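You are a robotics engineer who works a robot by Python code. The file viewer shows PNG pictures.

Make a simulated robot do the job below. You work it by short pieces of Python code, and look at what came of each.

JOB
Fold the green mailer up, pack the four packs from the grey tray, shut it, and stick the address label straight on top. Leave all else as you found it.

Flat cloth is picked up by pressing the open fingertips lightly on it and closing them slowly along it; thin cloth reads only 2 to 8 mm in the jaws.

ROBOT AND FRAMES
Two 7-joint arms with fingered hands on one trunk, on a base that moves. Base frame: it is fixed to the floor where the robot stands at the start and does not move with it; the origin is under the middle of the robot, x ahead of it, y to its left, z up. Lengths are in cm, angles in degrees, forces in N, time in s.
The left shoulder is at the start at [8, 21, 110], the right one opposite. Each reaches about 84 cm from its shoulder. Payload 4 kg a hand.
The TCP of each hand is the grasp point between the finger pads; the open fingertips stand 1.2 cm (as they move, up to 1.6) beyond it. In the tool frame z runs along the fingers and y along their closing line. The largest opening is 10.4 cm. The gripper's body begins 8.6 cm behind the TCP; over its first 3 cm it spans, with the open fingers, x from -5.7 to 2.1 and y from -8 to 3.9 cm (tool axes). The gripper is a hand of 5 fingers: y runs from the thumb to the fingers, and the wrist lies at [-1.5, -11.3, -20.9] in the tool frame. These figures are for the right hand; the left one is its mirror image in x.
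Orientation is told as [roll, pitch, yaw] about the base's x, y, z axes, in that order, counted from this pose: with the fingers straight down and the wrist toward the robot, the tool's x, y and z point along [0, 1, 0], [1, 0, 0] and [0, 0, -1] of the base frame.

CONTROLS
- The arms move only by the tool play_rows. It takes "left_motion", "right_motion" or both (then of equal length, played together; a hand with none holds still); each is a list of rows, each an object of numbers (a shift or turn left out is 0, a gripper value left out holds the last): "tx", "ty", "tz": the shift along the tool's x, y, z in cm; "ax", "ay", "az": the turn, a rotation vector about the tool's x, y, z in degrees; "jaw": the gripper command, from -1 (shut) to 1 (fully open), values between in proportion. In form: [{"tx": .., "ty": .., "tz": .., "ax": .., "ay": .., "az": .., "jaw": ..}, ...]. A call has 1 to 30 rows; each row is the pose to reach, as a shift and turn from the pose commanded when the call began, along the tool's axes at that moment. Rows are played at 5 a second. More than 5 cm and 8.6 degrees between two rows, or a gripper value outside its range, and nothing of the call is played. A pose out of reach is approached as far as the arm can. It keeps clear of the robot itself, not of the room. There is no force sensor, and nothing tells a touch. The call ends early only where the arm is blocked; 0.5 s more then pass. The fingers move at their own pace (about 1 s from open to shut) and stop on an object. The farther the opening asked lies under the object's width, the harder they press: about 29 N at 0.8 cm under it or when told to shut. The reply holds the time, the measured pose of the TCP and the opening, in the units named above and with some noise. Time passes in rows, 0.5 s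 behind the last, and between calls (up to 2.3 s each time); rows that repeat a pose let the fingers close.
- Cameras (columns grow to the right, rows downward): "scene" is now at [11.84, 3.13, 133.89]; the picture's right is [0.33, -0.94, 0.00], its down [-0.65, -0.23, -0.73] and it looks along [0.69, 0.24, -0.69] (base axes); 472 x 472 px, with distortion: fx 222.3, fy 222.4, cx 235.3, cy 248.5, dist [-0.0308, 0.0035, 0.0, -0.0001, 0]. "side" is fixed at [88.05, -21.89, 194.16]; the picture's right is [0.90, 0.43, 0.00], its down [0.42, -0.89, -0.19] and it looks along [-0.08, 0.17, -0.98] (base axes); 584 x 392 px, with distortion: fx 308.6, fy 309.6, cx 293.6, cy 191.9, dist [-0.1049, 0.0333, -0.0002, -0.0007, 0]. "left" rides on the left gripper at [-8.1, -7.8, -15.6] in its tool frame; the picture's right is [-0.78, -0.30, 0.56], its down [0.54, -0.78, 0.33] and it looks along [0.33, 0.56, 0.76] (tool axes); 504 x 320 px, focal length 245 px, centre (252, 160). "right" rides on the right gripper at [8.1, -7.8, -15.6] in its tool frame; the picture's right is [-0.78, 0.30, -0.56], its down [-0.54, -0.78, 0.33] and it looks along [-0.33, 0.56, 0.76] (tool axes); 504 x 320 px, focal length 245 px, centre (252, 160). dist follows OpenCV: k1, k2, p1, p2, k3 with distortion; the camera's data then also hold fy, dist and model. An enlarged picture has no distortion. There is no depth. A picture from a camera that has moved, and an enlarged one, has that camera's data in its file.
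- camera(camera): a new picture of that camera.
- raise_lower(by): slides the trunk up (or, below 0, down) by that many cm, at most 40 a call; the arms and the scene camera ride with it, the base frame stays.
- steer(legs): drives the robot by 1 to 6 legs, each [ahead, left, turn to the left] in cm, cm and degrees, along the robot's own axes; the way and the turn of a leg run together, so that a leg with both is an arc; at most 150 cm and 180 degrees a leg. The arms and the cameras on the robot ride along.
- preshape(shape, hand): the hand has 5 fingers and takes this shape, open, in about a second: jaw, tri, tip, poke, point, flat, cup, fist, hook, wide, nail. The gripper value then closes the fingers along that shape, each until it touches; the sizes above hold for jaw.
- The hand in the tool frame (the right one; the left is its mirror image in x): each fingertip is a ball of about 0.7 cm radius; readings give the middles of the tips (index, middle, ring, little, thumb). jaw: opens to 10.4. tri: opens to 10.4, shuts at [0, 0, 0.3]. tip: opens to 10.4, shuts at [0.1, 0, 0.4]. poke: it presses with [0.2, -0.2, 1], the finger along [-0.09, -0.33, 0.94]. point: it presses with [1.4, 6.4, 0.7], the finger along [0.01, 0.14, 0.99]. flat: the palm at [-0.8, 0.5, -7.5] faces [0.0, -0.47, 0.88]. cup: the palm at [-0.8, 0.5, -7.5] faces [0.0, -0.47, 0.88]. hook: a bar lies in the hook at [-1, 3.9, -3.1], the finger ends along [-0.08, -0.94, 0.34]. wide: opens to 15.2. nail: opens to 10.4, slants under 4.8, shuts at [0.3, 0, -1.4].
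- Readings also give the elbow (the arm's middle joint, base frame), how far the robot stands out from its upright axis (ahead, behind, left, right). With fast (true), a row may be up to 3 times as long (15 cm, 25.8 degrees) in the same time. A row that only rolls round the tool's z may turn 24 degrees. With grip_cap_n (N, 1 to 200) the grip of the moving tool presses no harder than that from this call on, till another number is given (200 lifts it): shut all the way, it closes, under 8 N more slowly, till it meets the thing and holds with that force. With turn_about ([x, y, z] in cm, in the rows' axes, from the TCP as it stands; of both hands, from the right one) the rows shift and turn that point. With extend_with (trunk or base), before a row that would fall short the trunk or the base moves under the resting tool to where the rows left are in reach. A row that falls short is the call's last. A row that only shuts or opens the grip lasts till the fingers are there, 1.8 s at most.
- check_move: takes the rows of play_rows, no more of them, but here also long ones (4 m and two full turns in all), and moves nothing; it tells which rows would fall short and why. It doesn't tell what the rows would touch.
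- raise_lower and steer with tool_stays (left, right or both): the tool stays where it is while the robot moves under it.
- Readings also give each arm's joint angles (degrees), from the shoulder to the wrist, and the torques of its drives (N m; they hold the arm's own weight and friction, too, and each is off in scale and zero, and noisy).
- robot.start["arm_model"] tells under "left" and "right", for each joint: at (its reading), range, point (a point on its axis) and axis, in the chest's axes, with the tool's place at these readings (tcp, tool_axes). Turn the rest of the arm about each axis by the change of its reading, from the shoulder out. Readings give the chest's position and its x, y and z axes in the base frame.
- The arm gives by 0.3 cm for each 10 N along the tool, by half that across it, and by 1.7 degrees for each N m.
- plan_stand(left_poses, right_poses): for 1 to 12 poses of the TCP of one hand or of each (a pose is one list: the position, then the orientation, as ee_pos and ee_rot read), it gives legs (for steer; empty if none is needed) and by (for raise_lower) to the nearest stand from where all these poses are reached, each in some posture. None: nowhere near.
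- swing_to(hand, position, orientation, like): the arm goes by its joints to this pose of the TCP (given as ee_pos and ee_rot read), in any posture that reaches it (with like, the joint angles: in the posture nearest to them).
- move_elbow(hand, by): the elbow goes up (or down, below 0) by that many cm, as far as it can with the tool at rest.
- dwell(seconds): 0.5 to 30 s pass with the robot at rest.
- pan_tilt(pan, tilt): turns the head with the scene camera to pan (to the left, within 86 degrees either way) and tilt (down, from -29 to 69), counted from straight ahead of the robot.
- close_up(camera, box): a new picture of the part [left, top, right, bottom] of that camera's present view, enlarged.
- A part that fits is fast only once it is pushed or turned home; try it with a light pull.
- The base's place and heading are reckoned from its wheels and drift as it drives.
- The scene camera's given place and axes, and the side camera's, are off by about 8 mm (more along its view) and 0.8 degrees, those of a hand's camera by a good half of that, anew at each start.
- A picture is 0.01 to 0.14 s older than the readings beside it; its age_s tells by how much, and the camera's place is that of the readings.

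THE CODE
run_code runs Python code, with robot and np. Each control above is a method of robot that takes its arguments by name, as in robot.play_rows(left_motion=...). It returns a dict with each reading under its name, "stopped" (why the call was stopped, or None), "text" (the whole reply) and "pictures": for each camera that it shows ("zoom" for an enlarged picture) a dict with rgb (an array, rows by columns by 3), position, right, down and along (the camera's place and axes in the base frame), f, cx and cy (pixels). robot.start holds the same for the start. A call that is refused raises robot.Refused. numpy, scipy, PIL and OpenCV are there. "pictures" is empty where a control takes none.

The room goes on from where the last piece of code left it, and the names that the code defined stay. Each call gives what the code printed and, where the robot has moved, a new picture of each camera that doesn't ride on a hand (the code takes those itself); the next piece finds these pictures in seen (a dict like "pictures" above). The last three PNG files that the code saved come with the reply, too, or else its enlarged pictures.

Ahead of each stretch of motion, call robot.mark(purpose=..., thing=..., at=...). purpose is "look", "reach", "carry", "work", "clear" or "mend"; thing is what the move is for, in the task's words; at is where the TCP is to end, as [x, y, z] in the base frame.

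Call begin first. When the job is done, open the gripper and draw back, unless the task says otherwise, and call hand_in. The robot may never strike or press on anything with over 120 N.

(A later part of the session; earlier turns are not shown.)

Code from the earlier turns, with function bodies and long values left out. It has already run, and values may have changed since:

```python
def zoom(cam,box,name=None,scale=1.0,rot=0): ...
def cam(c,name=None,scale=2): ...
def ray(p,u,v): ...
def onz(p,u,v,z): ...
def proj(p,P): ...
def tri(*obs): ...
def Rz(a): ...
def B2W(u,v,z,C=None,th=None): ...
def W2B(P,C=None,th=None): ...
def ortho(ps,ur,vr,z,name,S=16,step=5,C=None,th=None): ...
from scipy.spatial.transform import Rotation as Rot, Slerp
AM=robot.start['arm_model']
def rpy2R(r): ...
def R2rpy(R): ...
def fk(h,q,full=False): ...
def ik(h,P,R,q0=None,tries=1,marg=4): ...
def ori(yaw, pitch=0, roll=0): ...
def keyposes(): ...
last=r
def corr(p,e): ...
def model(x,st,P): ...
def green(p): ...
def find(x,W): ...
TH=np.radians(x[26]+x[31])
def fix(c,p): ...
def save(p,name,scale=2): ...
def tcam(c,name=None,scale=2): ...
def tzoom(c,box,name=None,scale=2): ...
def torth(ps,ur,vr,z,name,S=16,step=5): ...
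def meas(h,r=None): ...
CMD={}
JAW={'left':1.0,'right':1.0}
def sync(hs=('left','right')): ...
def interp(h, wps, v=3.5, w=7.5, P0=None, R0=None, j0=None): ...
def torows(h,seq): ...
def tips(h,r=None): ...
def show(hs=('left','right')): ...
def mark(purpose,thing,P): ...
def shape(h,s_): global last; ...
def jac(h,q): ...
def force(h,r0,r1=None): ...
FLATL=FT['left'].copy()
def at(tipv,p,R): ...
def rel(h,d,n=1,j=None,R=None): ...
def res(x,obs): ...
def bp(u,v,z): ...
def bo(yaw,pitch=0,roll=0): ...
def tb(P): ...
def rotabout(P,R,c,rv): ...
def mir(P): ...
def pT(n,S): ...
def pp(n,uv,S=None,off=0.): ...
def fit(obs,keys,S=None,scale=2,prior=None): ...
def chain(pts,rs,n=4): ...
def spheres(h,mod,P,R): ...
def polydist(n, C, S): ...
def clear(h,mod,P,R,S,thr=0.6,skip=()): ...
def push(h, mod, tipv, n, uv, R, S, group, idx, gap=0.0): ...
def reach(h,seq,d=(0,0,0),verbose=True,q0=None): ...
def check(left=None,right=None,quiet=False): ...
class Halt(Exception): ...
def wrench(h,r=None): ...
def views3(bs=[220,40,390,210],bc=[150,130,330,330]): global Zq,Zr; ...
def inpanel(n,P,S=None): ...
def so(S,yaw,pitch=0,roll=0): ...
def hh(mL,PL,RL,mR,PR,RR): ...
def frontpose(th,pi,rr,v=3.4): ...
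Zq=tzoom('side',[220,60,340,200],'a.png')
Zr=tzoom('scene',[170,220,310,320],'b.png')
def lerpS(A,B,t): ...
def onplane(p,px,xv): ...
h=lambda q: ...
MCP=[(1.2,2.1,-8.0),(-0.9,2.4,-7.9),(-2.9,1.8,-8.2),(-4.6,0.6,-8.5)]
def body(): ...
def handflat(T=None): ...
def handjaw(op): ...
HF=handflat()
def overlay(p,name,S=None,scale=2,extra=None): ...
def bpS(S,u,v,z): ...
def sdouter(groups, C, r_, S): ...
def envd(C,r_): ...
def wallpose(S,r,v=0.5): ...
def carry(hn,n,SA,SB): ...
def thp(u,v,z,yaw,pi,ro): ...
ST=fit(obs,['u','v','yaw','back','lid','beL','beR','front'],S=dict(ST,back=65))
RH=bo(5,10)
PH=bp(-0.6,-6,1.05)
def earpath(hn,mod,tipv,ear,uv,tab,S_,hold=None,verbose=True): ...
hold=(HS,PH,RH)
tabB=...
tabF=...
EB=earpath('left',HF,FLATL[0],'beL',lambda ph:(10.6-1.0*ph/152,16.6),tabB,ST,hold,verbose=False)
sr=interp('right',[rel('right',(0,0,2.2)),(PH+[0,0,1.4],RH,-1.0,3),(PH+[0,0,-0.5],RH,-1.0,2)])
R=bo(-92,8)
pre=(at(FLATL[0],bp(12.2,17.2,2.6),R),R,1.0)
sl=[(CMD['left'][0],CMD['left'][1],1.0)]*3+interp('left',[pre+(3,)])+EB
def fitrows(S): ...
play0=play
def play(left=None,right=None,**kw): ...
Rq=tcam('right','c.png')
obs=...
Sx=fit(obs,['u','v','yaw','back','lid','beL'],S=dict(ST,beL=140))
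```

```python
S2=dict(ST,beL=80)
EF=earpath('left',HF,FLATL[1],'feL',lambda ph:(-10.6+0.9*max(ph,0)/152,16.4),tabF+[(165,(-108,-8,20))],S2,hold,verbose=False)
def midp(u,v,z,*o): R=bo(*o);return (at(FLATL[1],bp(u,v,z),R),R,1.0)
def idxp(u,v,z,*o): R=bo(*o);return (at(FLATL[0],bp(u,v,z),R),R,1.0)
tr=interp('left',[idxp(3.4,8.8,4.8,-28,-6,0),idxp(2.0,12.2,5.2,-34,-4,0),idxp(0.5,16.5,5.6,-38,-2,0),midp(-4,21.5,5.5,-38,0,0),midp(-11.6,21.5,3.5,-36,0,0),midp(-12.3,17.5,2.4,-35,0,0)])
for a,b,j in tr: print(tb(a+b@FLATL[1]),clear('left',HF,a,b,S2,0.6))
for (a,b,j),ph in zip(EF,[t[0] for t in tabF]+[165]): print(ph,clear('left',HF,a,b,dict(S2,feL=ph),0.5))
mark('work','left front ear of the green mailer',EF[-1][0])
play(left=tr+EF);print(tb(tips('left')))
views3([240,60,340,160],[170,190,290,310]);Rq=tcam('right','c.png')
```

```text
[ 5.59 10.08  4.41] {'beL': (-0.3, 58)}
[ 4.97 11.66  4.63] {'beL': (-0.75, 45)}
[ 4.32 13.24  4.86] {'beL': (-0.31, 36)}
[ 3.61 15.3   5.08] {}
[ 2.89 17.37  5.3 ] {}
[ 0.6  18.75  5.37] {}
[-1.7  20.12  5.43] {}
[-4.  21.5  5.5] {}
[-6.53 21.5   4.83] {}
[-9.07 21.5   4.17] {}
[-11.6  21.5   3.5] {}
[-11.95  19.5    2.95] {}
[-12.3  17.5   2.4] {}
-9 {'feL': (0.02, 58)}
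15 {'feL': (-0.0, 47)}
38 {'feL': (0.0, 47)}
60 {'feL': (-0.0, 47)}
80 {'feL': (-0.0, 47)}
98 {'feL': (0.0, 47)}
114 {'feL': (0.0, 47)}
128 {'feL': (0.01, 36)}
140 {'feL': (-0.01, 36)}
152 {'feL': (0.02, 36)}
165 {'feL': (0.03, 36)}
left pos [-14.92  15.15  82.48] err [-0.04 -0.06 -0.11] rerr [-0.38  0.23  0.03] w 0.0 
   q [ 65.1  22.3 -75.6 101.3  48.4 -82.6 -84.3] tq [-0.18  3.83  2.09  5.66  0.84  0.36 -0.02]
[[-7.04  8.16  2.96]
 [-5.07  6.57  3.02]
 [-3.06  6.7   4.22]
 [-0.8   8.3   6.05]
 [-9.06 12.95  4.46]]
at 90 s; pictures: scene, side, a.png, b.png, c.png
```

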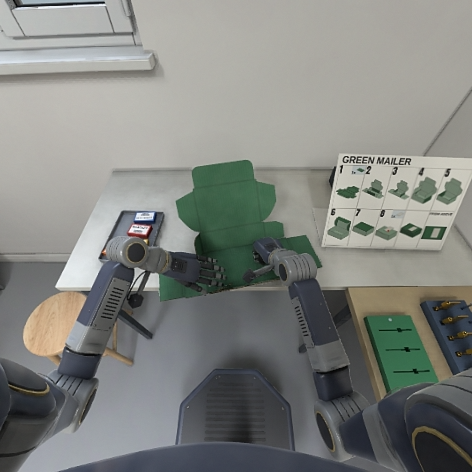

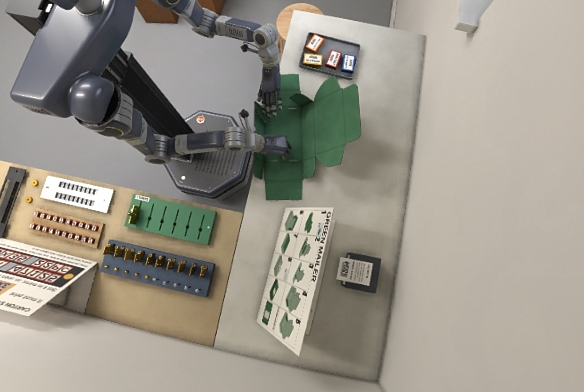

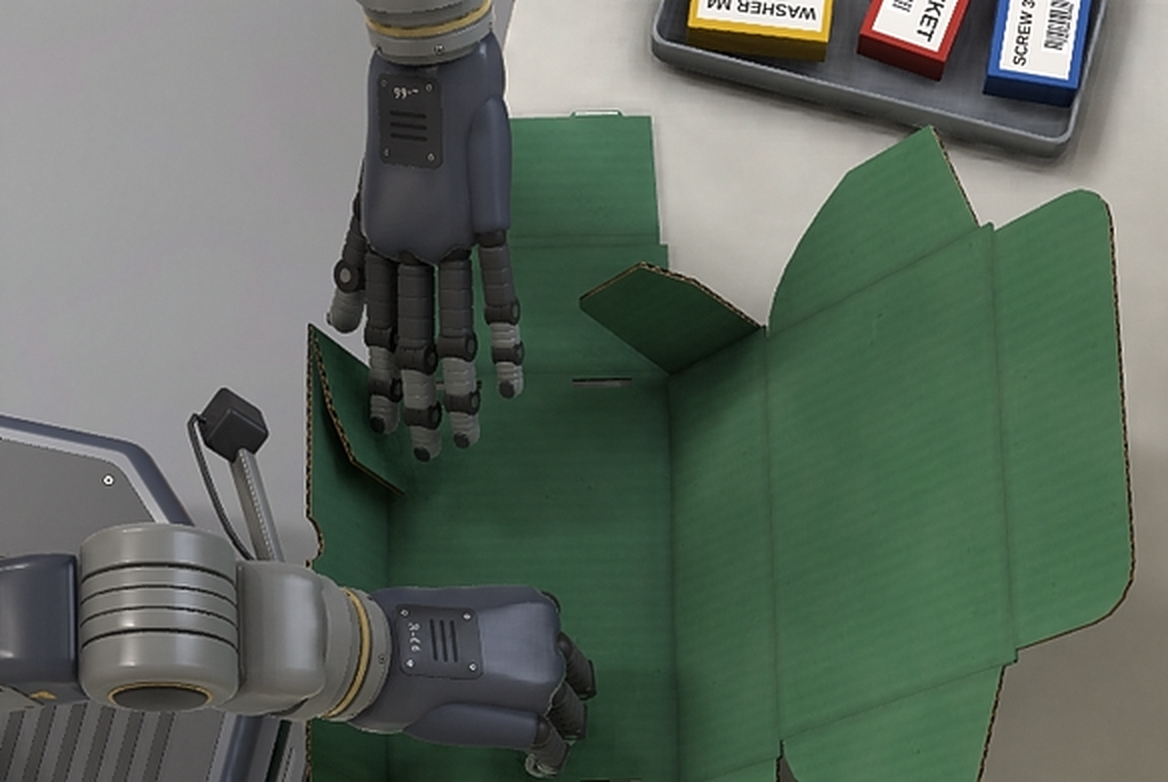

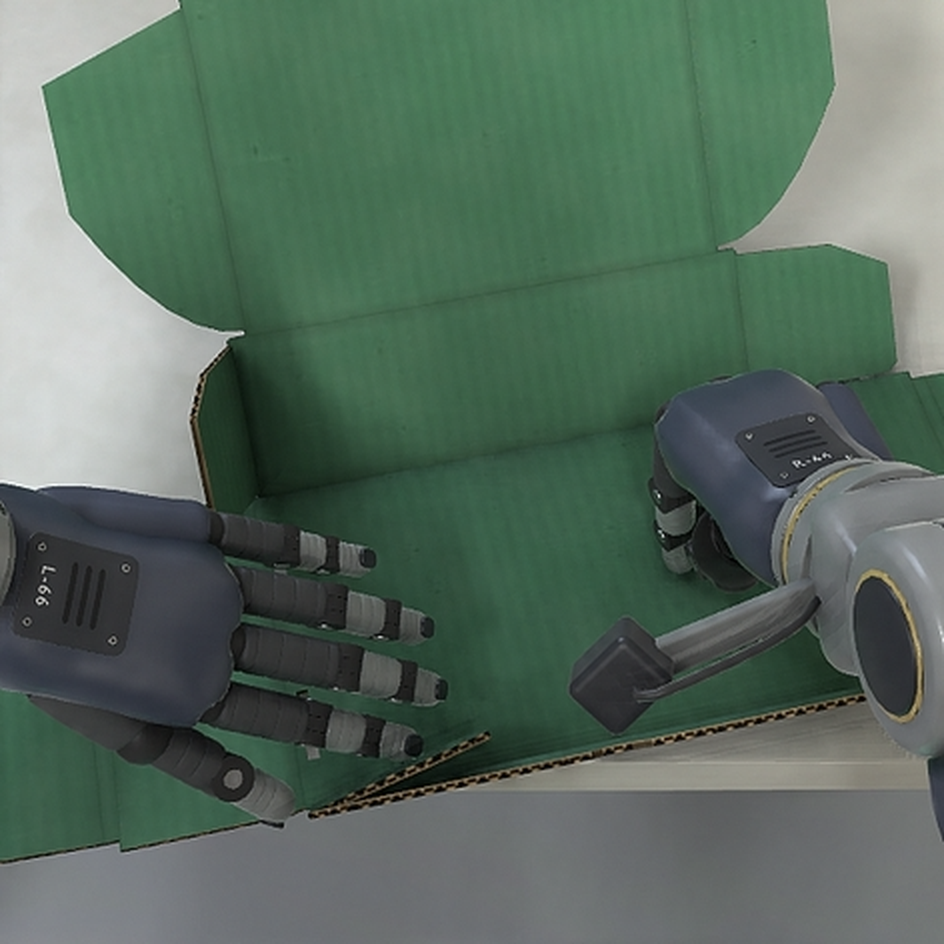

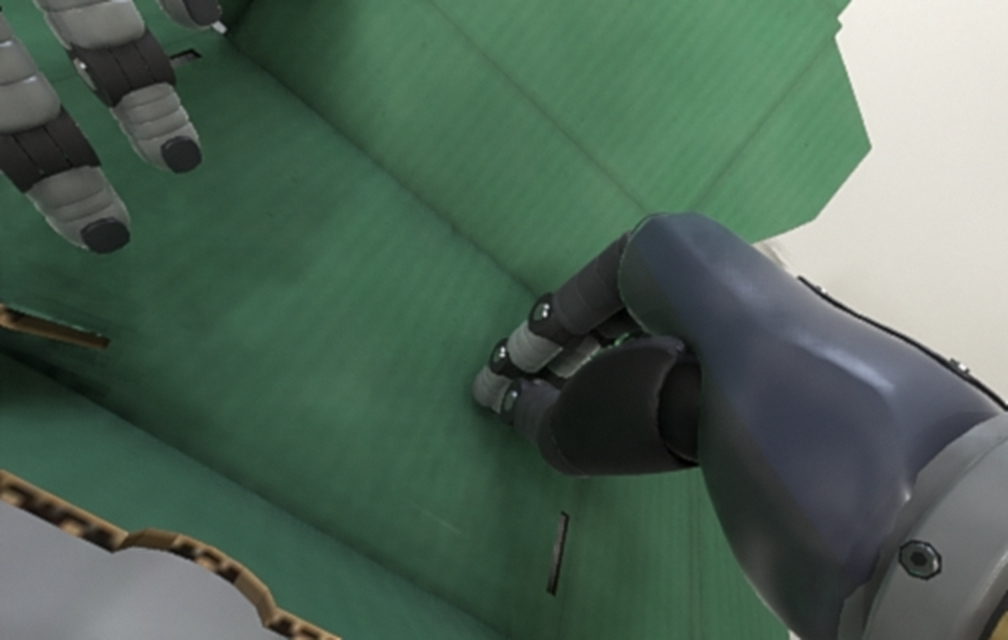

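```python
obs=[(Zq,(651,115),'inL',(6.75,26.05)),(Zq,(931,126),'wingL',(25.8,16.5)),(Zq,(767,327),'back',(14.35,11.2)),(Zq,(641,263),'beL',(12.55,18.1)),(Zq,(581,299),'beL',(8.0,18.0)),(Zq,(310,324),'front',(-14.45,11.2)),(Zq,(352,460),'feL',(-12.7,18.1)),(Zq,(404,493),'feL',(-8.0,18.0)),
 (Zr,(43,87),'wingL',(25.8,16.5)),(Zr,(228,340),'back',(14.35,11.2)),(Zr,(192,415),'beL',(12.55,18.1)),(Zr,(887,263),'beR',(12.55,-18.1)),(Zr,(310,816),'front',(-14.45,11.2)),(Zr,(489,736),'feL',(-12.7,18.1)),(Zr,(121,852),'sideL',(-7.45,18.55))]
ST=fit(obs,['u','v','yaw','back','lid','beL','front','feL'],S=dict(Sx,beL=70,feL=150))
```

```text
{'u': -9.02, 'v': -0.94, 'yaw': 13.1, 'back': 47.56, 'lid': 2.69, 'beL': 74.97, 'front': 62.92, 'feL': 168.58} res [-0.5  2.9 -0.8  2.  -1.5 -0.6  1.9  0.6  1.4  0.8 -0.9  0.1 -0.3 -0.9 -1.9 -1.3  0.3  2.8 -0.2  0.6 -0.1  2.3 -3.8  0.9 -0.1 -0.6 -1.8 -0.   2.5
 -5. ]
at 90 s; pictures: none, as the robot has not moved
```

```python
BX=[ST['u'],ST['v'],ST['yaw']]
S2=dict(ST,feL=84)
tr=interp('left',[midp(-3.4,8.3,3.6,-100,-8,16),midp(-2.8,12.3,4.2,-90,-5,11),midp(-3.5,16.5,4.6,-78,2,6),midp(-7.5,20,3.5,-58,15,2),midp(-10.3,19.5,1.0,-44,27,0),midp(-9.4,17.6,-1.5,-36,34,0),midp(-5.8,16.8,-1.4,-35,36,0)],w=8.3)
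for a,b,j in tr: print(tb(a+b@FLATL[1]),clear('left',HF,a,b,S2,0.6))
SL=[]
for th,u_,o in [(4,-5.7,(-35,36,0)),(20,-5.2,(-38,34,0)),(36,-4.0,(-44,30,0)),(52,-3.0,(-50,26,0)),(68,-2.3,(-56,22,0)),(83,-2,(-62,19,0)),(96,-2,(-68,16,0)),(107,-2,(-72,14,0))]:
    S=dict(S2,sideL=th,feL=max(84,th*1.1),beL=max(75,th*1.1));R=so(S,*o);P=push('left',HF,FLATL[1],'sideL',(u_,16.8-0.6*th/100),R,S,['sideL','rimL','inL'],np.arange(len(HF)));SL.append((P,R,1.0))
    print(th,tb(P+R@FLATL[1]),clear('left',HF,P,R,S,0.5),hh(HF,P,R,*hold))
print(check(left=tr+SL));reach('left',tr+SL);
```

```text
[-4.23  7.44  3.29] {'feL': (-0.77, 41)}
[-3.4  8.3  3.6] {'feL': (-0.74, 42)}
[-3.11 10.25  3.92] {'feL': (-0.81, 45)}
[-2.8 12.3  4.2] {'feL': (-0.36, 47)}
[-3.14 14.32  4.43] {}
[-3.5 16.5  4.6] {}
[-4.74 17.49  4.29] {}
[-6.07 18.66  3.93] {}
[-7.5 20.   3.5] {}
[-8.35 19.77  2.71] {}
[-9.28 19.61  1.88] {}
[-10.3  19.5   1. ] {}
[-9.81 18.54 -0.23] {}
[-9.4 17.6 -1.5] {}
[-7.6  17.2  -1.45] {'sideL': (0.54, 47)}
[-5.8 16.8 -1.4] {'sideL': (0.44, 45), 'inL': (0.58, 56)}
4 [-5.7  16.82 -0.55] {'sideL': (-0.0, 47), 'rimL': (0.27, 45), 'inL': (0.32, 58)} 19.38
20 [-5.2  16.65  0.92] {'sideL': (-0.0, 47), 'rimL': (0.5, 45)} 18.29
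36 [-4.   16.09  2.25] {'sideL': (-0.01, 36)} 17.26
52 [-3.   15.24  3.33] {'sideL': (-0.01, 36)} 16.32
68 [-2.3  14.06  4.17] {'sideL': (0.0, 47)} 15.34
83 [-2.   12.86  4.62] {'sideL': (-0.0, 47)} 14.62
96 [-2.   11.77  4.73] {'sideL': (0.0, 47)} 14.13
107 [-2.   10.86  4.64] {'sideL': (-0.0, 47)} 13.75
True
left max err 0.00 qmin [  32.  -39.  -74.   86.   37. -102. -129.] qmax [ 82.  22.   0. 112.  79. -69. -76.]
at 90 s; pictures: scene, side
```

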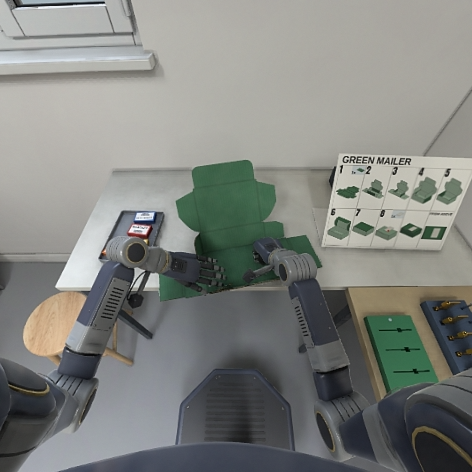

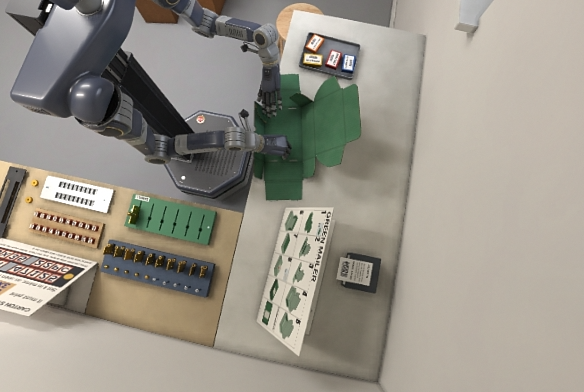

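```python
import inspect
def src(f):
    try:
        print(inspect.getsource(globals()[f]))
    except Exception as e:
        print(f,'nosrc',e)
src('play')
views3()
show()
```

```text
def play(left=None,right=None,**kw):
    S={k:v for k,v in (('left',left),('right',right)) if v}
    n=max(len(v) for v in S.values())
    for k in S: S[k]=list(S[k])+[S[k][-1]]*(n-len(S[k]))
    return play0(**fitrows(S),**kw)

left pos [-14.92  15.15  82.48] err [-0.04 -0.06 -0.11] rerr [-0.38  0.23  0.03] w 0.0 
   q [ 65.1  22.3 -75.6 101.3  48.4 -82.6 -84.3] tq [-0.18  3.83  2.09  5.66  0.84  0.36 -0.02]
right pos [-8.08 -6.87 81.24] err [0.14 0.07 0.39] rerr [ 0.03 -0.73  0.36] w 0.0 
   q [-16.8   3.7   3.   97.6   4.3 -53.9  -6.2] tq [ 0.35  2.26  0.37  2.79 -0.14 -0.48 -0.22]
at 90 s; pictures: a.png, b.png
```

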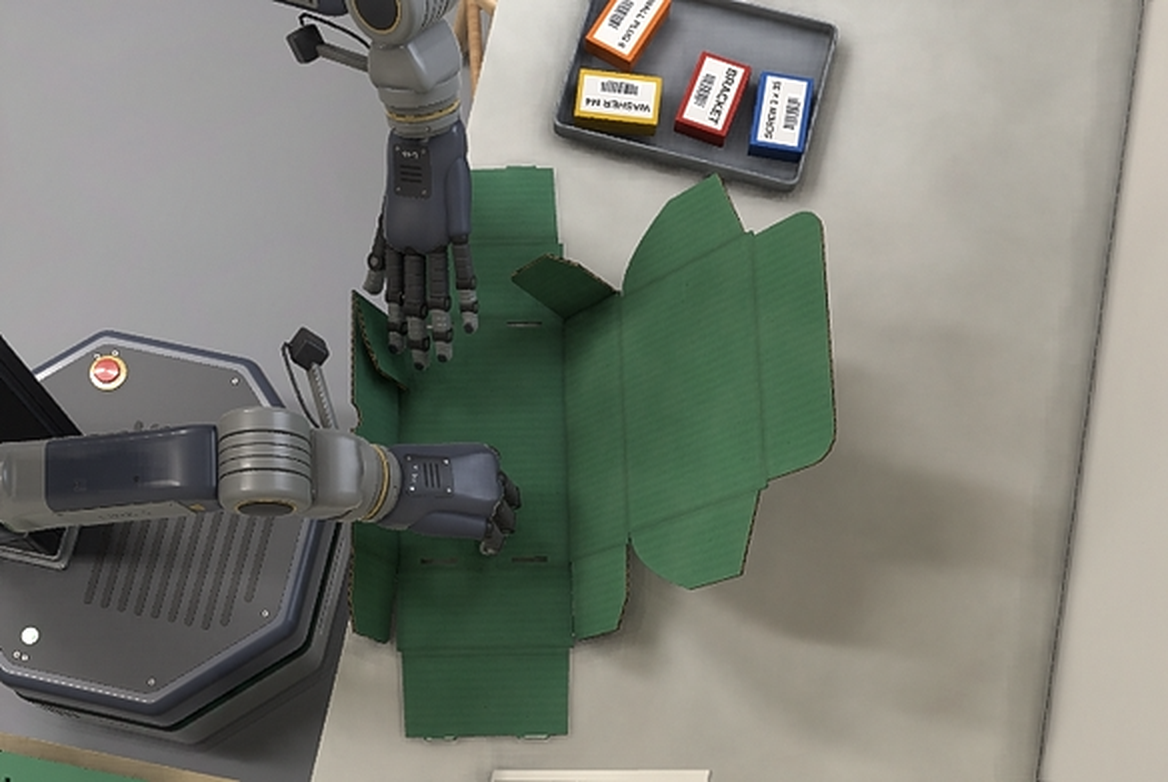

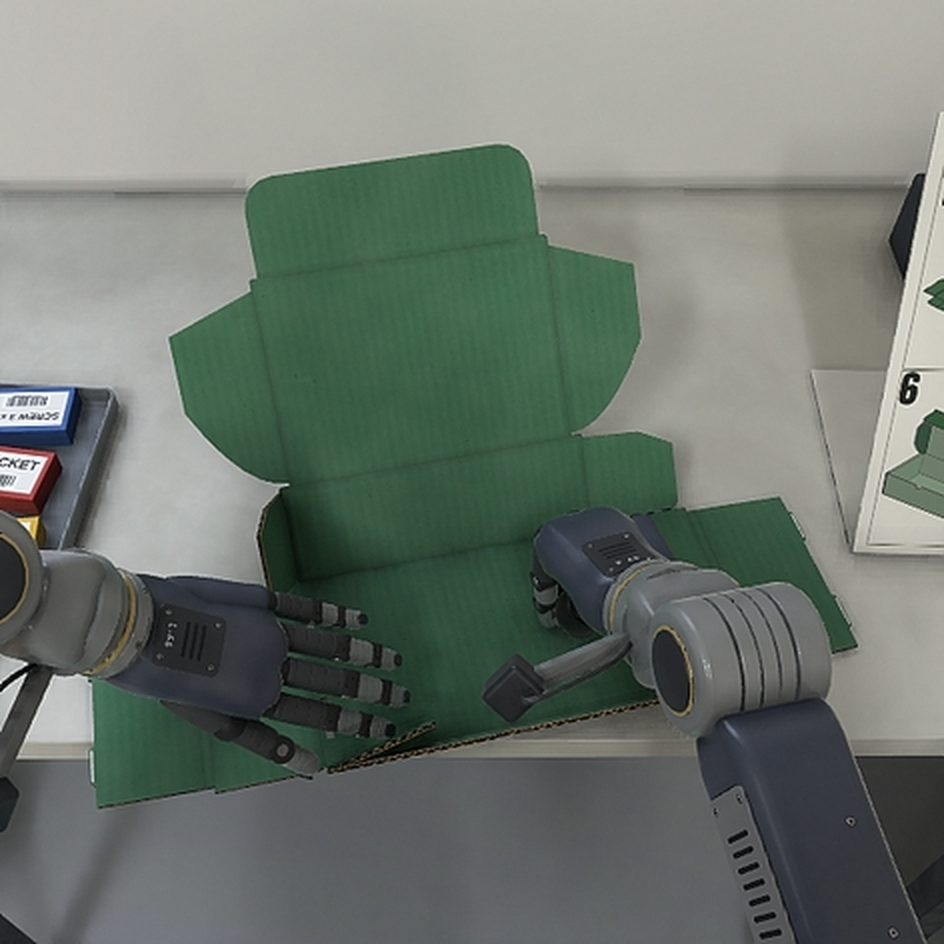

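```python
mark('work','green mailer: left side wall',SL[-1][0])
r0=last
play(left=tr+SL)
show()
print(force('left',r0))
views3()
```

```text
left pos [-19.48  17.11  80.47] err [-0.04  0.03 -0.04] rerr [-0.68  0.16  0.07] w 0.0 
   q [ 80.2  -7.6 -52.  101.4  45.5 -92.5 -83. ] tq [-1.29 -1.43 -1.93  4.69  1.61 -0.13 -0.16]
left pos [-19.48  17.11  80.47] err [-0.04  0.03 -0.04] rerr [-0.68  0.16  0.07] w 0.0 
   q [ 80.2  -7.6 -52.  101.4  45.5 -92.5 -83. ] tq [-1.29 -1.43 -1.93  4.69  1.61 -0.13 -0.16]
right pos [-7.99 -7.14 81.3 ] err [ 0.24 -0.2   0.45] rerr [-0.06 -0.76  0.15] w 0.0 
   q [-16.7   3.9   3.1  97.4   4.2 -53.8  -6.2] tq [-1.05  2.14 -1.22  2.79  0.55 -0.84 -0.08]
[-2.61 10.45  2.13]
at 95 s; pictures: scene, side, a.png, b.png
```

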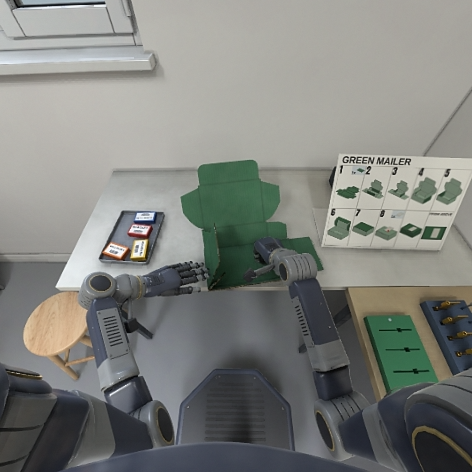

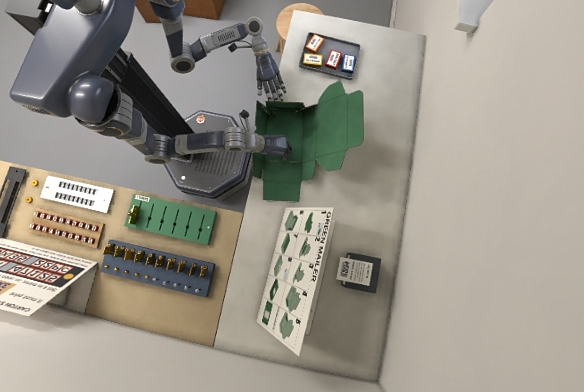

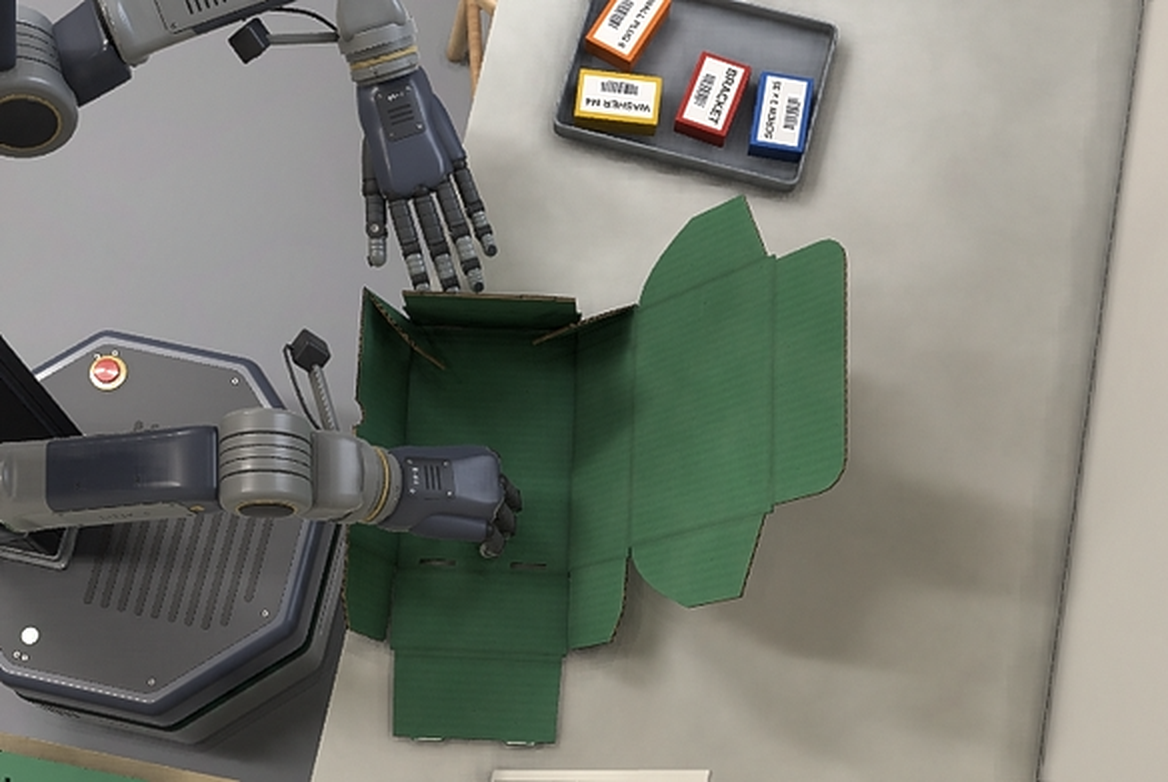

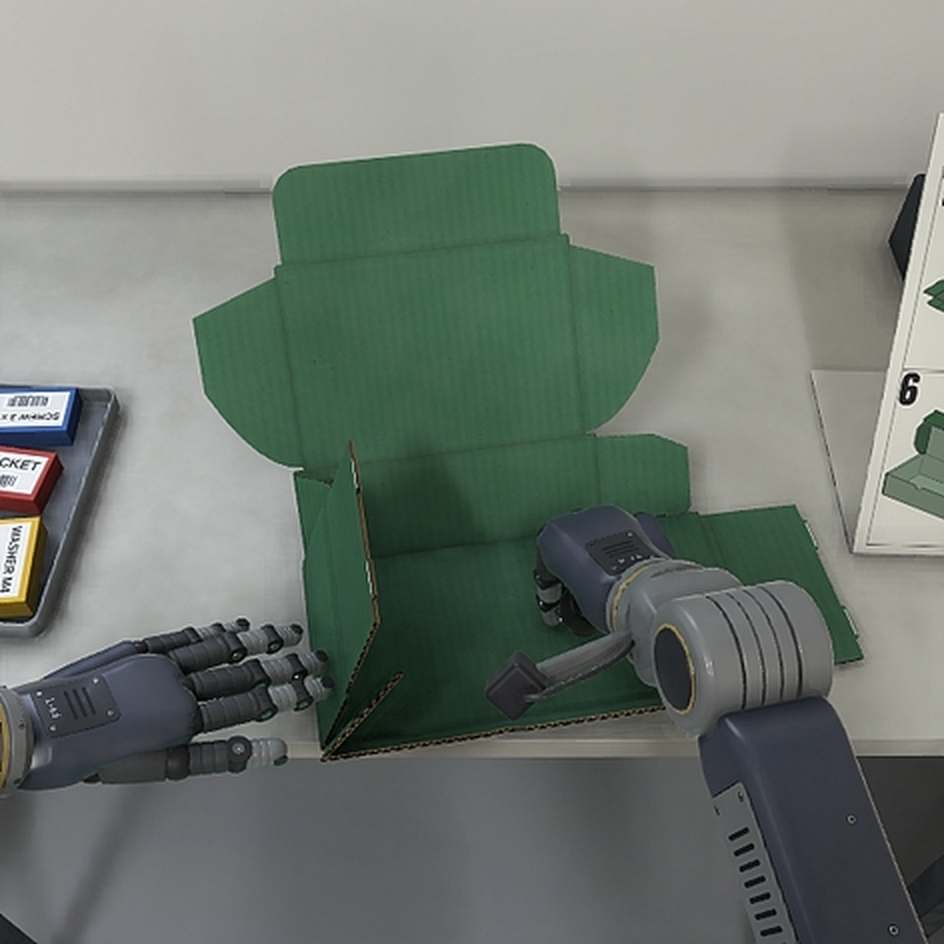

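```python
obs=[(Zq,(394,736),'inR',(-6.8,-26.05)),(Zq,(556,742),'inR',(6.75,-26.05)),
(Zq,(744,195),'wingL',(25.8,16.5)),(Zq,(741,597),'wingR',(25.8,-16.5)),(Zq,(690,606),'wingR',(20.6,-16.5)),
(Zq,(364,288),'front',(-14.45,11.2)),
(Zr,(796,505),'inR',(6.75,-26.05)),(Zr,(863,659),'inR',(-6.8,-26.05)),(Zr,(192,320),'wingL',(25.8,16.5)),(Zr,(654,266),'wingR',(25.8,-16.5)),
(Zr,(323,761),'front',(-14.45,11.2)),(Zr,(687,447),'beR',(12.55,-18.1)),(Zq,(386,640),'feR',(-8.1,-18.1))]
S1=fit(obs,['u','v','yaw','front','back','lid','feR','beR'])
ST.update(S1);ST.update(sideL=95,rimL=6,inL=6,feL=100,beL=95);BX[:]=[ST['u'],ST['v'],ST['yaw']]
overlay(Zq,'a.png');overlay(Zr,'b.png')
print(last['text'])
```

```text
{'u': -8.27, 'v': -1.22, 'yaw': 9.56, 'front': 58.44, 'back': 44.12, 'lid': 4.4, 'feR': -1.82, 'beR': 6.33} res [ 0.6 -0.1  0.   0.5  0.2  2.9 -2.  -1.1 -2.4  1.5 -0.1  1.1 -4.1  0.8 -2.9 -1.6  2.3  0.3 -1.9  1.8  0.3 -0.3  0.2 -0.7  0.1  1.8]
clock: 95.2
left_ee_pos: [50.51, 31.59, 80.47]
left_ee_rot: [-0.5, -14.5, -45.4]
left_gripper_width: 0.0
left_shape: flat
left_fingertips: [[-1.27, 9.78, -2.59], [1.2, 10.23, -1.4], [3.26, 9.77, -2.4], [5.42, 7.2, -3.25], [-4.03, 5.69, -4.7]]
left_joint angles: [80.2, -7.6, -52.0, 101.4, 45.5, -92.5, -83.0]
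left_joint torques: [-1.29, -1.43, -1.93, 4.69, 1.61, -0.13, -0.16]
left_elbow: [18.53, 24.14, 92.47]
right_ee_pos: [67.27, 10.63, 81.3]
right_ee_rot: [-0.3, -10.7, 31.7]
right_gripper_width: 0.0
right_shape: jaw
right_fingertips: [[0.67, 0.35, 0.39], [-0.99, 0.44, 0.36], [-2.83, 0.28, 0.11], [-4.36, 0.61, -1.2], [-0.05, 0.3, -0.03]]
right_joint angles: [-16.7, 3.9, 3.1, 97.4, 4.2, -53.8, -6.2]
right_joint torques: [-1.05, 2.14, -1.22, 2.79, 0.55, -0.84, -0.08]
right_elbow: [29.28, -11.3, 91.99]
left joints allow a turn about the tool's z of: [230.0, -90.0]
trunk travel left (down, up): [-59.5, 24.5]
robot x, y, heading: [16.39, 7.16, 12.7]
stands out: [54.4, 27.0, 36.9, 28.9]
chest position: [16.75, 7.28, 122.04]
chest axes: [[0.9745, 0.2242, -0.0004], [-0.2242, 0.9745, -0.0008], [0.0002, 0.0009, 1.0]]
head pan, tilt: [0.1, 55.0]
at 95 s; pictures: a.png, b.png
```

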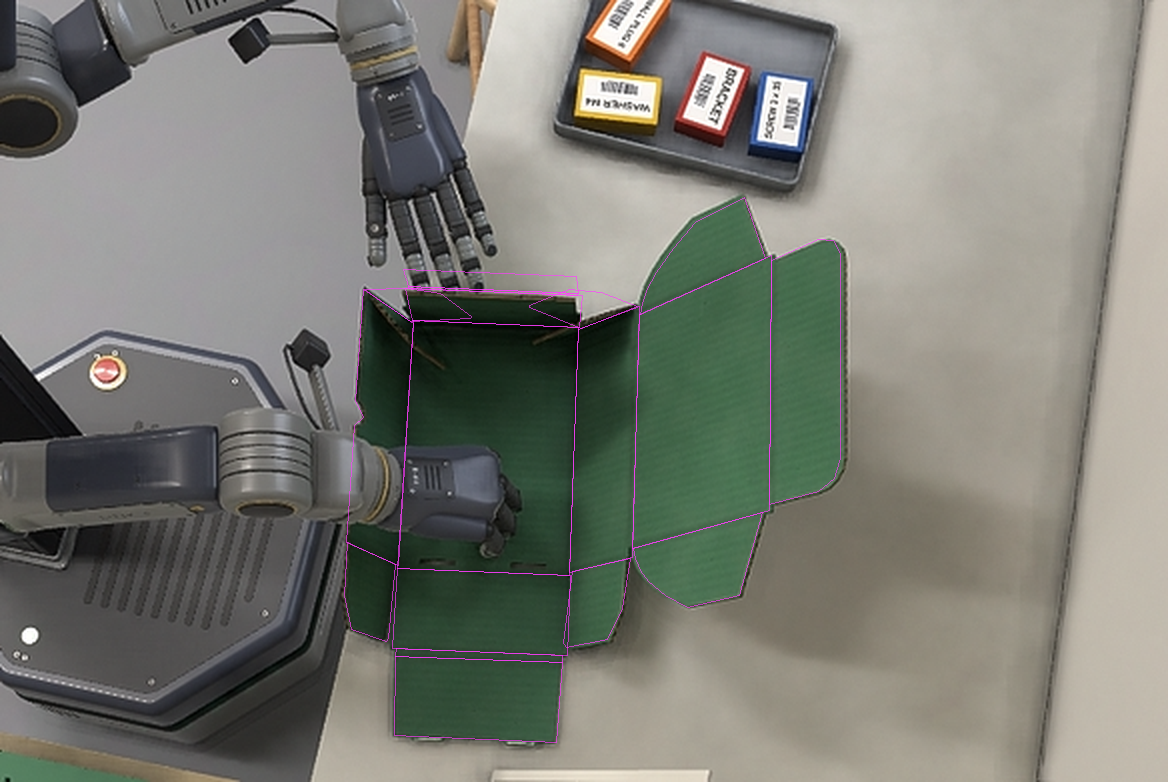

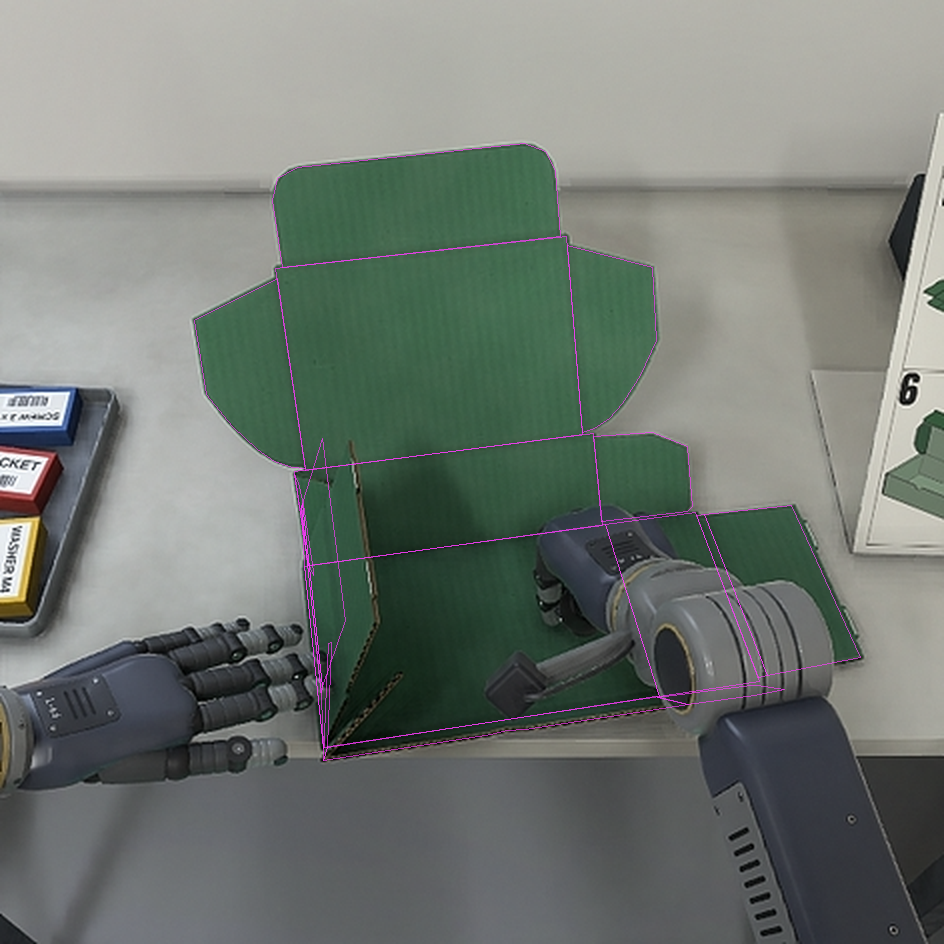

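```python
print(AM['left']['range'],AM['right']['range'],MCP)
def handj(op):
    o=body();X=[0,10.4,15.2]
    f=lambda a:np.array([np.interp(op,X,[k[0] for k in a]),np.interp(op,X,[k[1] for k in a])])
    pip=f([(3.0,-3.6),(6.0,-5.3),(6.7,-6.4)]);dip=f([(2.2,-1.3),(6.5,-2.3),(8.5,-4.0)])
    tz=np.interp(op,[0,5,10.4,13,15.2],[0.4,0.55,0.35,-0.4,-1.35]);y=op/2+0.72
    T=[(0.6,y,tz),(-1.1,y,tz),(-2.78,y+0.1,tz-0.37),(-4.25,y+0.25-0.05*op,tz-1.6-0.06*op)]
    for m_,t,sh in zip(MCP,T,[0,0,-0.3,-1.3]):
        a=(0.55*m_[0]+0.45*t[0],pip[0]+(m_[1]-2.3)*0.6,pip[1]+sh);b=(0.25*m_[0]+0.75*t[0],dip[0]+(m_[1]-2.3)*0.3,dip[1]+sh*1.3)
        o+=chain([m_,a,b,t],[0.95,0.88,0.8,0.72],4)
    o+=chain([(0.3,-2.7,-9.3),(0.1,-2.4-0.2*op-0.06*max(0,op-10.4),-5.2-0.15*max(0,op-10.4)),(0,-y-0.08,tz-0.12)],[1.6,1.15,0.85],6)
    return o
def tipj(op,k):
    tz=np.interp(op,[0,5,10.4,13,15.2],[0.4,0.55,0.35,-0.4,-1.35]);y=op/2+0.72
    return np.array({'i':(0.6,y,tz),'m':(-1.1,y,tz),'t':(0,-y-0.08,tz-0.12)}[k])
def mir(h_,v): return np.array(v)*([1,1,1] if h_=='right' else [-1,1,1])
jw=lambda op,mx=10.4:2*op/mx-1
def reachB(h_,seq,b=None,q0=None,verbose=True):
    # b: (u,v,heading,chest z) of the chest in T
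    if b is None: cp=W2B(last['chest position']);A=Rz(-TH)@np.array(last['chest axes']).T
    else: cp=np.array([b[0],b[1],b[3]]);A=Rz(np.radians(b[2]))
    q=np.array(last[h_+'_joint angles']) if q0 is None else q0;Q=[];E=[]
    for s_ in seq:
        q,e=ik(h_,A.T@(s_[0]-cp),A.T@s_[1],q,marg=3);Q.append(q);E.append(e)
    Q=np.array(Q)
    if verbose: print(h_,'err',np.round(E,1),'q0',Q[0].round(),'qN',Q[-1].round())
    return Q,np.array(E)
def sidept(sig,a1,a2,d,off):
    # (w,z) over the base's mid plane, of the point d along the inner wall, off outside its outer face
    s=np.radians(sig);p=np.array([11.45,0])+7.1*np.array([np.cos(s),np.sin(s)]);s+=np.radians(a1);p=p+0.65*np.array([np.cos(s),np.sin(s)]);s+=np.radians(a2)
    return p+d*np.array([np.cos(s),np.sin(s)])+off*np.array([np.sin(s),-np.cos(s)])
def rollpose(h_,S,F,th,op,u=0.,dy=0):
    sg=1 if h_=='left' else -1
    R=so(S,-sg*(90-dy),th);return (at(mir(h_,tipj(op,'m')),bpS(S,u,sg*F[0],F[1]-0.1),R),R,jw(op))
print(W2B(last['chest position']))
def g4(S,ri=5.4,ov=1.8,tilt=15,lean=8,op=13.2):
    y=np.array([np.cos(np.radians(lean)),0,-np.sin(np.radians(lean))]);z=np.array([0,1.,0]);x=np.cross(y,z)
    R=np.c_[x,y,z]@Rot.from_euler('y',-tilt,degrees=True).as_matrix()
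    Rw=Rz(np.radians(S['yaw']))@Rot.from_euler('y',87-S['back'],degrees=True).as_matrix();R=Rw@R
    return at(tipj(op,'i'),pp('back',(7.35+ri,-11.2+ov),S,-0.83)[0],R),R,jw(op,15.2)
for yw,u0,v0 in [(9.6,-8.3,-1.2),(-5.5,-6.7,-1.3),(9.6,-8.3,4)]:
    S=dict(ST,yaw=yw,u=u0,v=v0)
    seq=[rollpose('left',S,sidept(50,5,5,4.6,.82),40,6.5),rollpose('left',S,sidept(90,10,10,4.6,.82),40,6.5),rollpose('left',S,sidept(90,45,45,4.6,.82),32,6),rollpose('left',S,sidept(90,90,90,4.,.82),0,1)]
    print(yw,v0);reachB('left',seq)
    seq=[g4(dict(S,back=b)) for b in (44,60,75,87)];reachB('right',seq);print(seq[-1][1].round(2))
```

```text
[[-107.0, 107.0], [-66.0, 124.0], [-147.0, 147.0], [2.0, 147.0], [-164.0, 164.0], [-115.0, 115.0], [-172.0, 172.0]] [[-107.0, 107.0], [-66.0, 124.0], [-147.0, 147.0], [2.0, 147.0], [-164.0, 164.0], [-115.0, 115.0], [-172.0, 172.0]] [(1.2, 2.1, -8.0), (-0.9, 2.4, -7.9), (-2.9, 1.8, -8.2), (-4.6, 0.6, -8.5)]
[-57.93   1.22 122.04]
9.6 -1.2
left err [0. 0. 0. 0.] q0 [  54.   28.  -37.   66.   93. -101.  -93.] qN [ 32.  31. -49.  83.  56. -85. -59.]
right err [0. 0. 0. 0.] q0 [  2.  48.  27.  39.  32. -97.  29.] qN [ -3.  25.  34.  60.  60. -87. -11.]
[[ 0.09  0.98 -0.2 ]
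 [ 0.28  0.17  0.95]
 [ 0.96 -0.14 -0.26]]
-5.5 -1.3
left err [0. 0. 0. 0.] q0 [  28.   55.  -21.   19.   87. -110. -114.] qN [ 17.  41. -33.  63.  58. -92. -79.]
right err [0. 0. 0. 0.] q0 [ -2.  36.  29.  60.  37. -93.  41.] qN [ -8.  10.  31.  76.  69. -70.  -2.]
[[ 0.16  0.99  0.06]
 [ 0.24 -0.09  0.96]
 [ 0.96 -0.14 -0.26]]
9.6 4
left err [0. 0. 0. 0.] q0 [  55.   33.  -33.   58.   92. -107.  -97.] qN [ 38.  30. -45.  83.  56. -90. -67.]
right err [0. 0. 0. 0.] q0 [ -5.  46.  27.  42.  34. -93.  33.] qN [-11.  22.  32.  63.  63. -80.  -8.]
[[ 0.09  0.98 -0.2 ]
 [ 0.28  0.17  0.95]
 [ 0.96 -0.14 -0.26]]
at 95 s; pictures: none, as the robot has not moved
```

```python
def dboard(C,r_):
    a=np.array([-1.8,80.1]);b=np.array([13,107.]);X=C[:,[0,2]];t=np.clip((X-a)@(b-a)/((b-a)@(b-a)),0,1)
    d=np.linalg.norm(X-a-t[:,None]*(b-a),axis=1);dv=np.maximum(0,C[:,1]-(-28.6-0.8*t))
    return np.hypot(d,dv)-r_
def clr(h_,mod,P,R,S,thr=0.6,skip=()):
    o=clear(h_,mod,P,R,S,thr,skip);C,r_=spheres(h_,mod,P,R);d=dboard(C,r_)
    if d.min()<4: o['board']=(round(float(d.min()),1),int(d.argmin()))
    return o
def wframe(S,spin=0,tilt=15,lean=8):
    # hand from the right, fingers behind the back wall; spin: turn about the wall's up-slope axis (+ = fingers point more behind the wall)
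    y=np.array([np.cos(np.radians(lean)),0,-np.sin(np.radians(lean))]);z=np.array([0,1.,0]);x=np.cross(y,z)
    R=Rz(np.radians(-spin))@np.c_[x,y,z]@Rot.from_euler('y',-tilt,degrees=True).as_matrix()
    return Rz(np.radians(S['yaw']))@Rot.from_euler('y',87-S['back'],degrees=True).as_matrix()@R
S=dict(ST,beR=5)
for op in (10.4,):
  mod=handj(op)
  for spin in (0,15,30):
    for tilt in (15,30,45):
      for lean in (8,25):
        R=wframe(S,spin,tilt,lean);o=[]
        for l in (8.0,5.3):
            P=at(tipj(op,'i'),pp('beR',(7.35+4.4,-11.2-l),S,-0.85)[0],R);o.append(clr('right',mod,P,R,S,0.3))
        print(spin,tilt,lean,o)
```

```text
0 15 8 [{'inR': (-0.15, 77), 'table': (-0.1, 73), 'board': (-1.6, 6)}, {'beR': (-0.07, 51), 'rimR': (0.11, 77), 'inR': (-0.25, 77), 'table': (-0.27, 73), 'board': (-0.2, 16)}]
0 15 25 [{'board': (-2.3, 16)}, {'beR': (-0.69, 64), 'board': (-2.2, 16)}]
0 30 8 [{'board': (-1.6, 3)}, {'beR': (-0.02, 51), 'board': (-1.3, 16)}]
0 30 25 [{'board': (-4.6, 20)}, {'beR': (-0.45, 51), 'board': (-4.4, 20)}]
0 45 8 [{'board': (-2.4, 16)}, {'beR': (0.03, 38), 'board': (-1.6, 18)}]
0 45 25 [{'board': (-2.5, 20)}, {'beR': (-0.31, 51), 'board': (-2.7, 20)}]
15 15 8 [{'board': (0.7, 8)}, {'beR': (-0.36, 64), 'rimR': (0.25, 77), 'inR': (0.16, 77), 'table': (0.3, 64), 'board': (3.0, 9)}]
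15 15 25 [{'board': (-1.7, 21)}, {'beR': (-0.65, 51), 'board': (0.7, 21)}]
15 30 8 [{'board': (0.4, 12)}, {'beR': (-0.34, 64), 'board': (2.8, 16)}]
15 30 25 [{'board': (-1.1, 16)}, {'beR': (-0.66, 51), 'board': (-0.1, 18)}]
15 45 8 [{'board': (0.5, 12)}, {'beR': (-0.28, 51), 'board': (2.8, 18)}]
15 45 25 [{'board': (-2.9, 19)}, {'beR': (-0.62, 51), 'board': (-2.5, 20)}]
30 15 8 [{'board': (2.3, 69)}, {'beR': (-0.84, 63)}]
30 15 25 [{'board': (2.4, 21)}, {'beR': (-0.82, 49)}]
30 30 8 [{'board': (2.1, 68)}, {'beR': (-0.68, 64)}]
30 30 25 [{'board': (2.2, 68)}, {'beR': (-0.84, 50)}]
30 45 8 [{'board': (2.4, 68)}, {'beR': (-0.61, 50)}]
30 45 25 [{'board': (0.9, 20)}, {'beR': (-0.81, 50), 'board': (2.4, 20)}]
at 95 s; pictures: none, as the robot has not moved
```

```python
S=dict(ST,sideL=50,rimL=5,inL=5,feL=83,beL=75,front=88)
MO=handj(10.4);M0=handj(0)
Pr,Rr=CMD['right'];print('right at',tb(Pr))
def lhold(yaw,vt,pitch=-3,zt=0.72,S=S,front=88):
    R=bo(yaw,pitch);P=at(mir('left',tipj(10.4,'t')),bp(-12,vt,0),R);P[2]+=bp(0,0,zt)[2]-(P+R@mir('left',tipj(10.4,'m')))[2]
    S=dict(S,front=front)
    for i in range(200):
        C,r_=spheres('left',MO,P,R);d=polydist('front',C,S)[0]-r_-0.1
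        if d.min()<0: break
        P=P+Rz(np.radians(BX[2]))@[0.03,0,0]
    return P,R
for yaw in (-15,-25,-35,-45):
    for vt in (7,8.5):
        P,R=lhold(yaw,vt)
        print(yaw,vt,tb(P).round(1),[tb(P+R@mir('left',tipj(10.4,k))).round(1) for k in 'tim'],clr('left',MO,P,R,S,0.8),[hh(MO,P+[-0.2*k,0,k],R,M0,Pr,Rr) for k in (0,3,6,9)])
```

```text
right at [-0.91 -5.65  0.55]
-15 7 [-5.1  5.4  1.4] [array([-10.9,   7. ,   1.5]), array([0.5, 3.3, 0.7]), array([0.9, 5. , 0.7])] {'base': (-0.0, 38), 'front': (-0.03, 83), 'table': (0.2, 38)} [-0.22, 2.02, 2.98, 2.91]
-15 8.5 [-5.1  6.9  1.4] [array([-10.9,   8.5,   1.5]), array([0.5, 4.8, 0.7]), array([0.9, 6.5, 0.7])] {'base': (-0.0, 38), 'front': (-0.03, 83), 'table': (0.2, 38)} [-0.73, 2.26, 4.23, 4.32]
-25 7 [-5.3  4.5  1.4] [array([-10.7,   7. ,   1.5]), array([-0.2,  1.4,  0.7]), array([0.5, 3. , 0.7])] {'base': (-0.0, 38), 'front': (-0.03, 83), 'table': (0.2, 38)} [0.06, 2.55, 2.57, 2.65]
-25 8.5 [-5.3  6.   1.4] [array([-10.7,   8.5,   1.5]), array([-0.2,  2.9,  0.7]), array([0.5, 4.5, 0.7])] {'base': (-0.0, 38), 'front': (-0.03, 83), 'table': (0.2, 38)} [-0.11, 2.72, 3.77, 4.01]
-35 7 [-5.6  3.6  1.4] [array([-10.5,   7. ,   1.5]), array([-1.1, -0.3,  0.7]), array([-0.2,  1.1,  0.7])] {'base': (-0.0, 38), 'front': (-0.0, 83), 'table': (0.2, 38)} [0.58, 1.78, 2.0, 2.37]
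-35 8.5 [-5.6  5.1  1.4] [array([-10.5,   8.5,   1.5]), array([-1.1,  1.2,  0.7]), array([-0.2,  2.6,  0.7])] {'base': (-0.0, 38), 'front': (-0.0, 83), 'table': (0.2, 38)} [0.75, 3.23, 3.28, 3.69]
-45 7 [-6.   2.8  1.4] [array([-10.3,   7. ,   1.5]), array([-2.3, -1.8,  0.7]), array([-1.1, -0.6,  0.7])] {'base': (-0.0, 38), 'front': (-0.01, 83), 'table': (0.2, 38)} [1.22, 0.56, 0.63, 1.44]
-45 8.5 [-6.   4.3  1.4] [array([-10.3,   8.5,   1.5]), array([-2.3, -0.3,  0.7]), array([-1.1,  0.9,  0.7])] {'base': (-0.0, 38), 'front': (-0.01, 83), 'table': (0.2, 38)} [1.67, 2.04, 2.09, 2.88]
at 95 s; pictures: none, as the robot has not moved
```

```python
P0,R0=CMD['left'];print(tb(P0),[tb(P0+R0@t).round(1) for t in FLATL])
A=Rz(np.radians(BX[2]))
RL=bo(-20,0)
Rmid=R0@Rot.from_rotvec(Rot.from_matrix(R0.T@RL).as_rotvec()*0.45).as_matrix()
ret=interp('left',[(P0+A@[-0.5,1.5,0.2],None,None),(P0+A@[-2,3.5,0.4],None,None),(P0+A@[-5,5.2,1],None,None),(P0+A@[-12.5,5.2,4],None,None),(bp(-24,20,8),Rmid,None)],v=4.2)
S=dict(ST,sideL=50,rimL=5,inL=5,feL=83,beL=75,front=60)
for i,x in enumerate(ret): print(i,tb(x[0]).round(1),clr('left',HF,x[0],x[1],S,1.0))
print('jaw there',clr('left',MO,ret[-1][0],ret[-1][1],S,3))
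PLs=at(mir('left',tipj(10.4,'m')),bp(-2.3,3.6,0.72),RL)
go=interp('left',[(bp(-17,11,10),RL,1),(PLs+A@[-2,0.5,8.2],RL,1),(PLs+A@[-0.3,0,5],RL,1),(PLs+[0,0,1.2],RL,1),(PLs+[0,0,-0.45],RL,1,2)],v=4,P0=ret[-1][0],R0=ret[-1][1],j0=1)
RS=bo(8,6)
out=interp('right',[(Pr+[0,0,3],None,None),(bp(-3,-9,9.5),RS,None),(bp(-11.5,-15,10),RS,None)],v=4.2)
print(len(go),len(out))
for i,x in enumerate(go):
    y=out[min(i,len(out)-1)]
    print(i,tb(x[0]).round(1),clr('left',MO,x[0],x[1],S,0.8),clr('right',M0,y[0],y[1],S,0.8),hh(MO,x[0],x[1],M0,y[0],y[1]))
for op in (7,6.5,6,5.5,5):
    P=at(mir('left',tipj(op,'m')),bp(-2.3,3.6,0.72),RL);print(op,clr('left',handj(op),P,RL,dict(S,front=88),1.5))
reachB('left',ret+go);check(left=ret)
```

```text
[-7.97 19.9   0.21] [array([-5.9, 11.6,  4.6]), array([-3.4, 11.1,  4.6]), array([-1.7, 12.8,  4.9]), array([-0.6, 16. ,  5.3]), array([-10.2,  14.4,   6.1])]
0 [-8.5 21.4  0.4] {'feL': (-0.09, 47), 'sideL': (-0.38, 56), 'rimL': (-0.58, 56), 'inL': (-0.86, 42)}
1 [-10.   23.4   0.6] {'sideL': (-0.5, 58), 'rimL': (-0.85, 45), 'inL': (-0.79, 45)}
2 [-13.   25.1   1.2] {'sideL': (0.18, 47), 'rimL': (0.44, 47), 'inL': (0.46, 47)}
3 [-16.7  25.1   2.7] {}
4 [-20.5  25.1   4.2] {}
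5 [-21.4  23.8   5.2] {}
6 [-22.2  22.6   6.1] {}
7 [-23.1  21.3   7.1] {}
8 [-24.  20.   8.] {}
jaw there {}
11 6
0 [-22.2  17.7   8.5] {} {} 11.45
1 [-20.5  15.5   9. ] {} {} 11.39
2 [-18.8  13.3   9.5] {} {} 12.41
3 [-17.  11.  10.] {} {} 10.68
4 [-14.7   9.    9.8] {} {} 7.44
5 [-12.5   7.1   9.5] {} {} 5.91
6 [-10.2   5.1   9.3] {} {} 4.07
7 [-8.5  4.6  6.1] {} {} 4.64
8 [-8.2  4.6  2.3] {'front': (0.68, 85)} {} 6.67
9 [-8.2  4.6  1.4] {'base': (0.37, 38), 'front': (0.43, 84), 'table': (0.58, 38)} {} 7.21
10 [-8.2  4.6  0.6] {'base': (-0.45, 38), 'front': (0.06, 83), 'table': (-0.25, 38)} {} 7.78
7 {'base': (-0.0, 38), 'front': (1.02, 82), 'table': (0.2, 38)}
6.5 {'base': (-0.0, 38), 'front': (0.75, 82), 'table': (0.2, 38)}
6 {'base': (-0.0, 38), 'front': (0.49, 82), 'table': (0.2, 38)}
5.5 {'base': (-0.0, 38), 'front': (0.19, 83), 'table': (0.2, 38)}
5 {'base': (-0.0, 38), 'front': (-0.12, 83), 'table': (0.2, 38)}
left err [0. 0. 0. 0. 0. 0. 0. 0. 0. 0. 0. 0. 0. 0. 0. 0. 0. 0. 0. 0.] q0 [ 78.  -6. -47. 102.  46. -94. -84.] qN [ 73. -42. -75. 103. -31. -54. -16.]
at 95 s; pictures: scene, side
```

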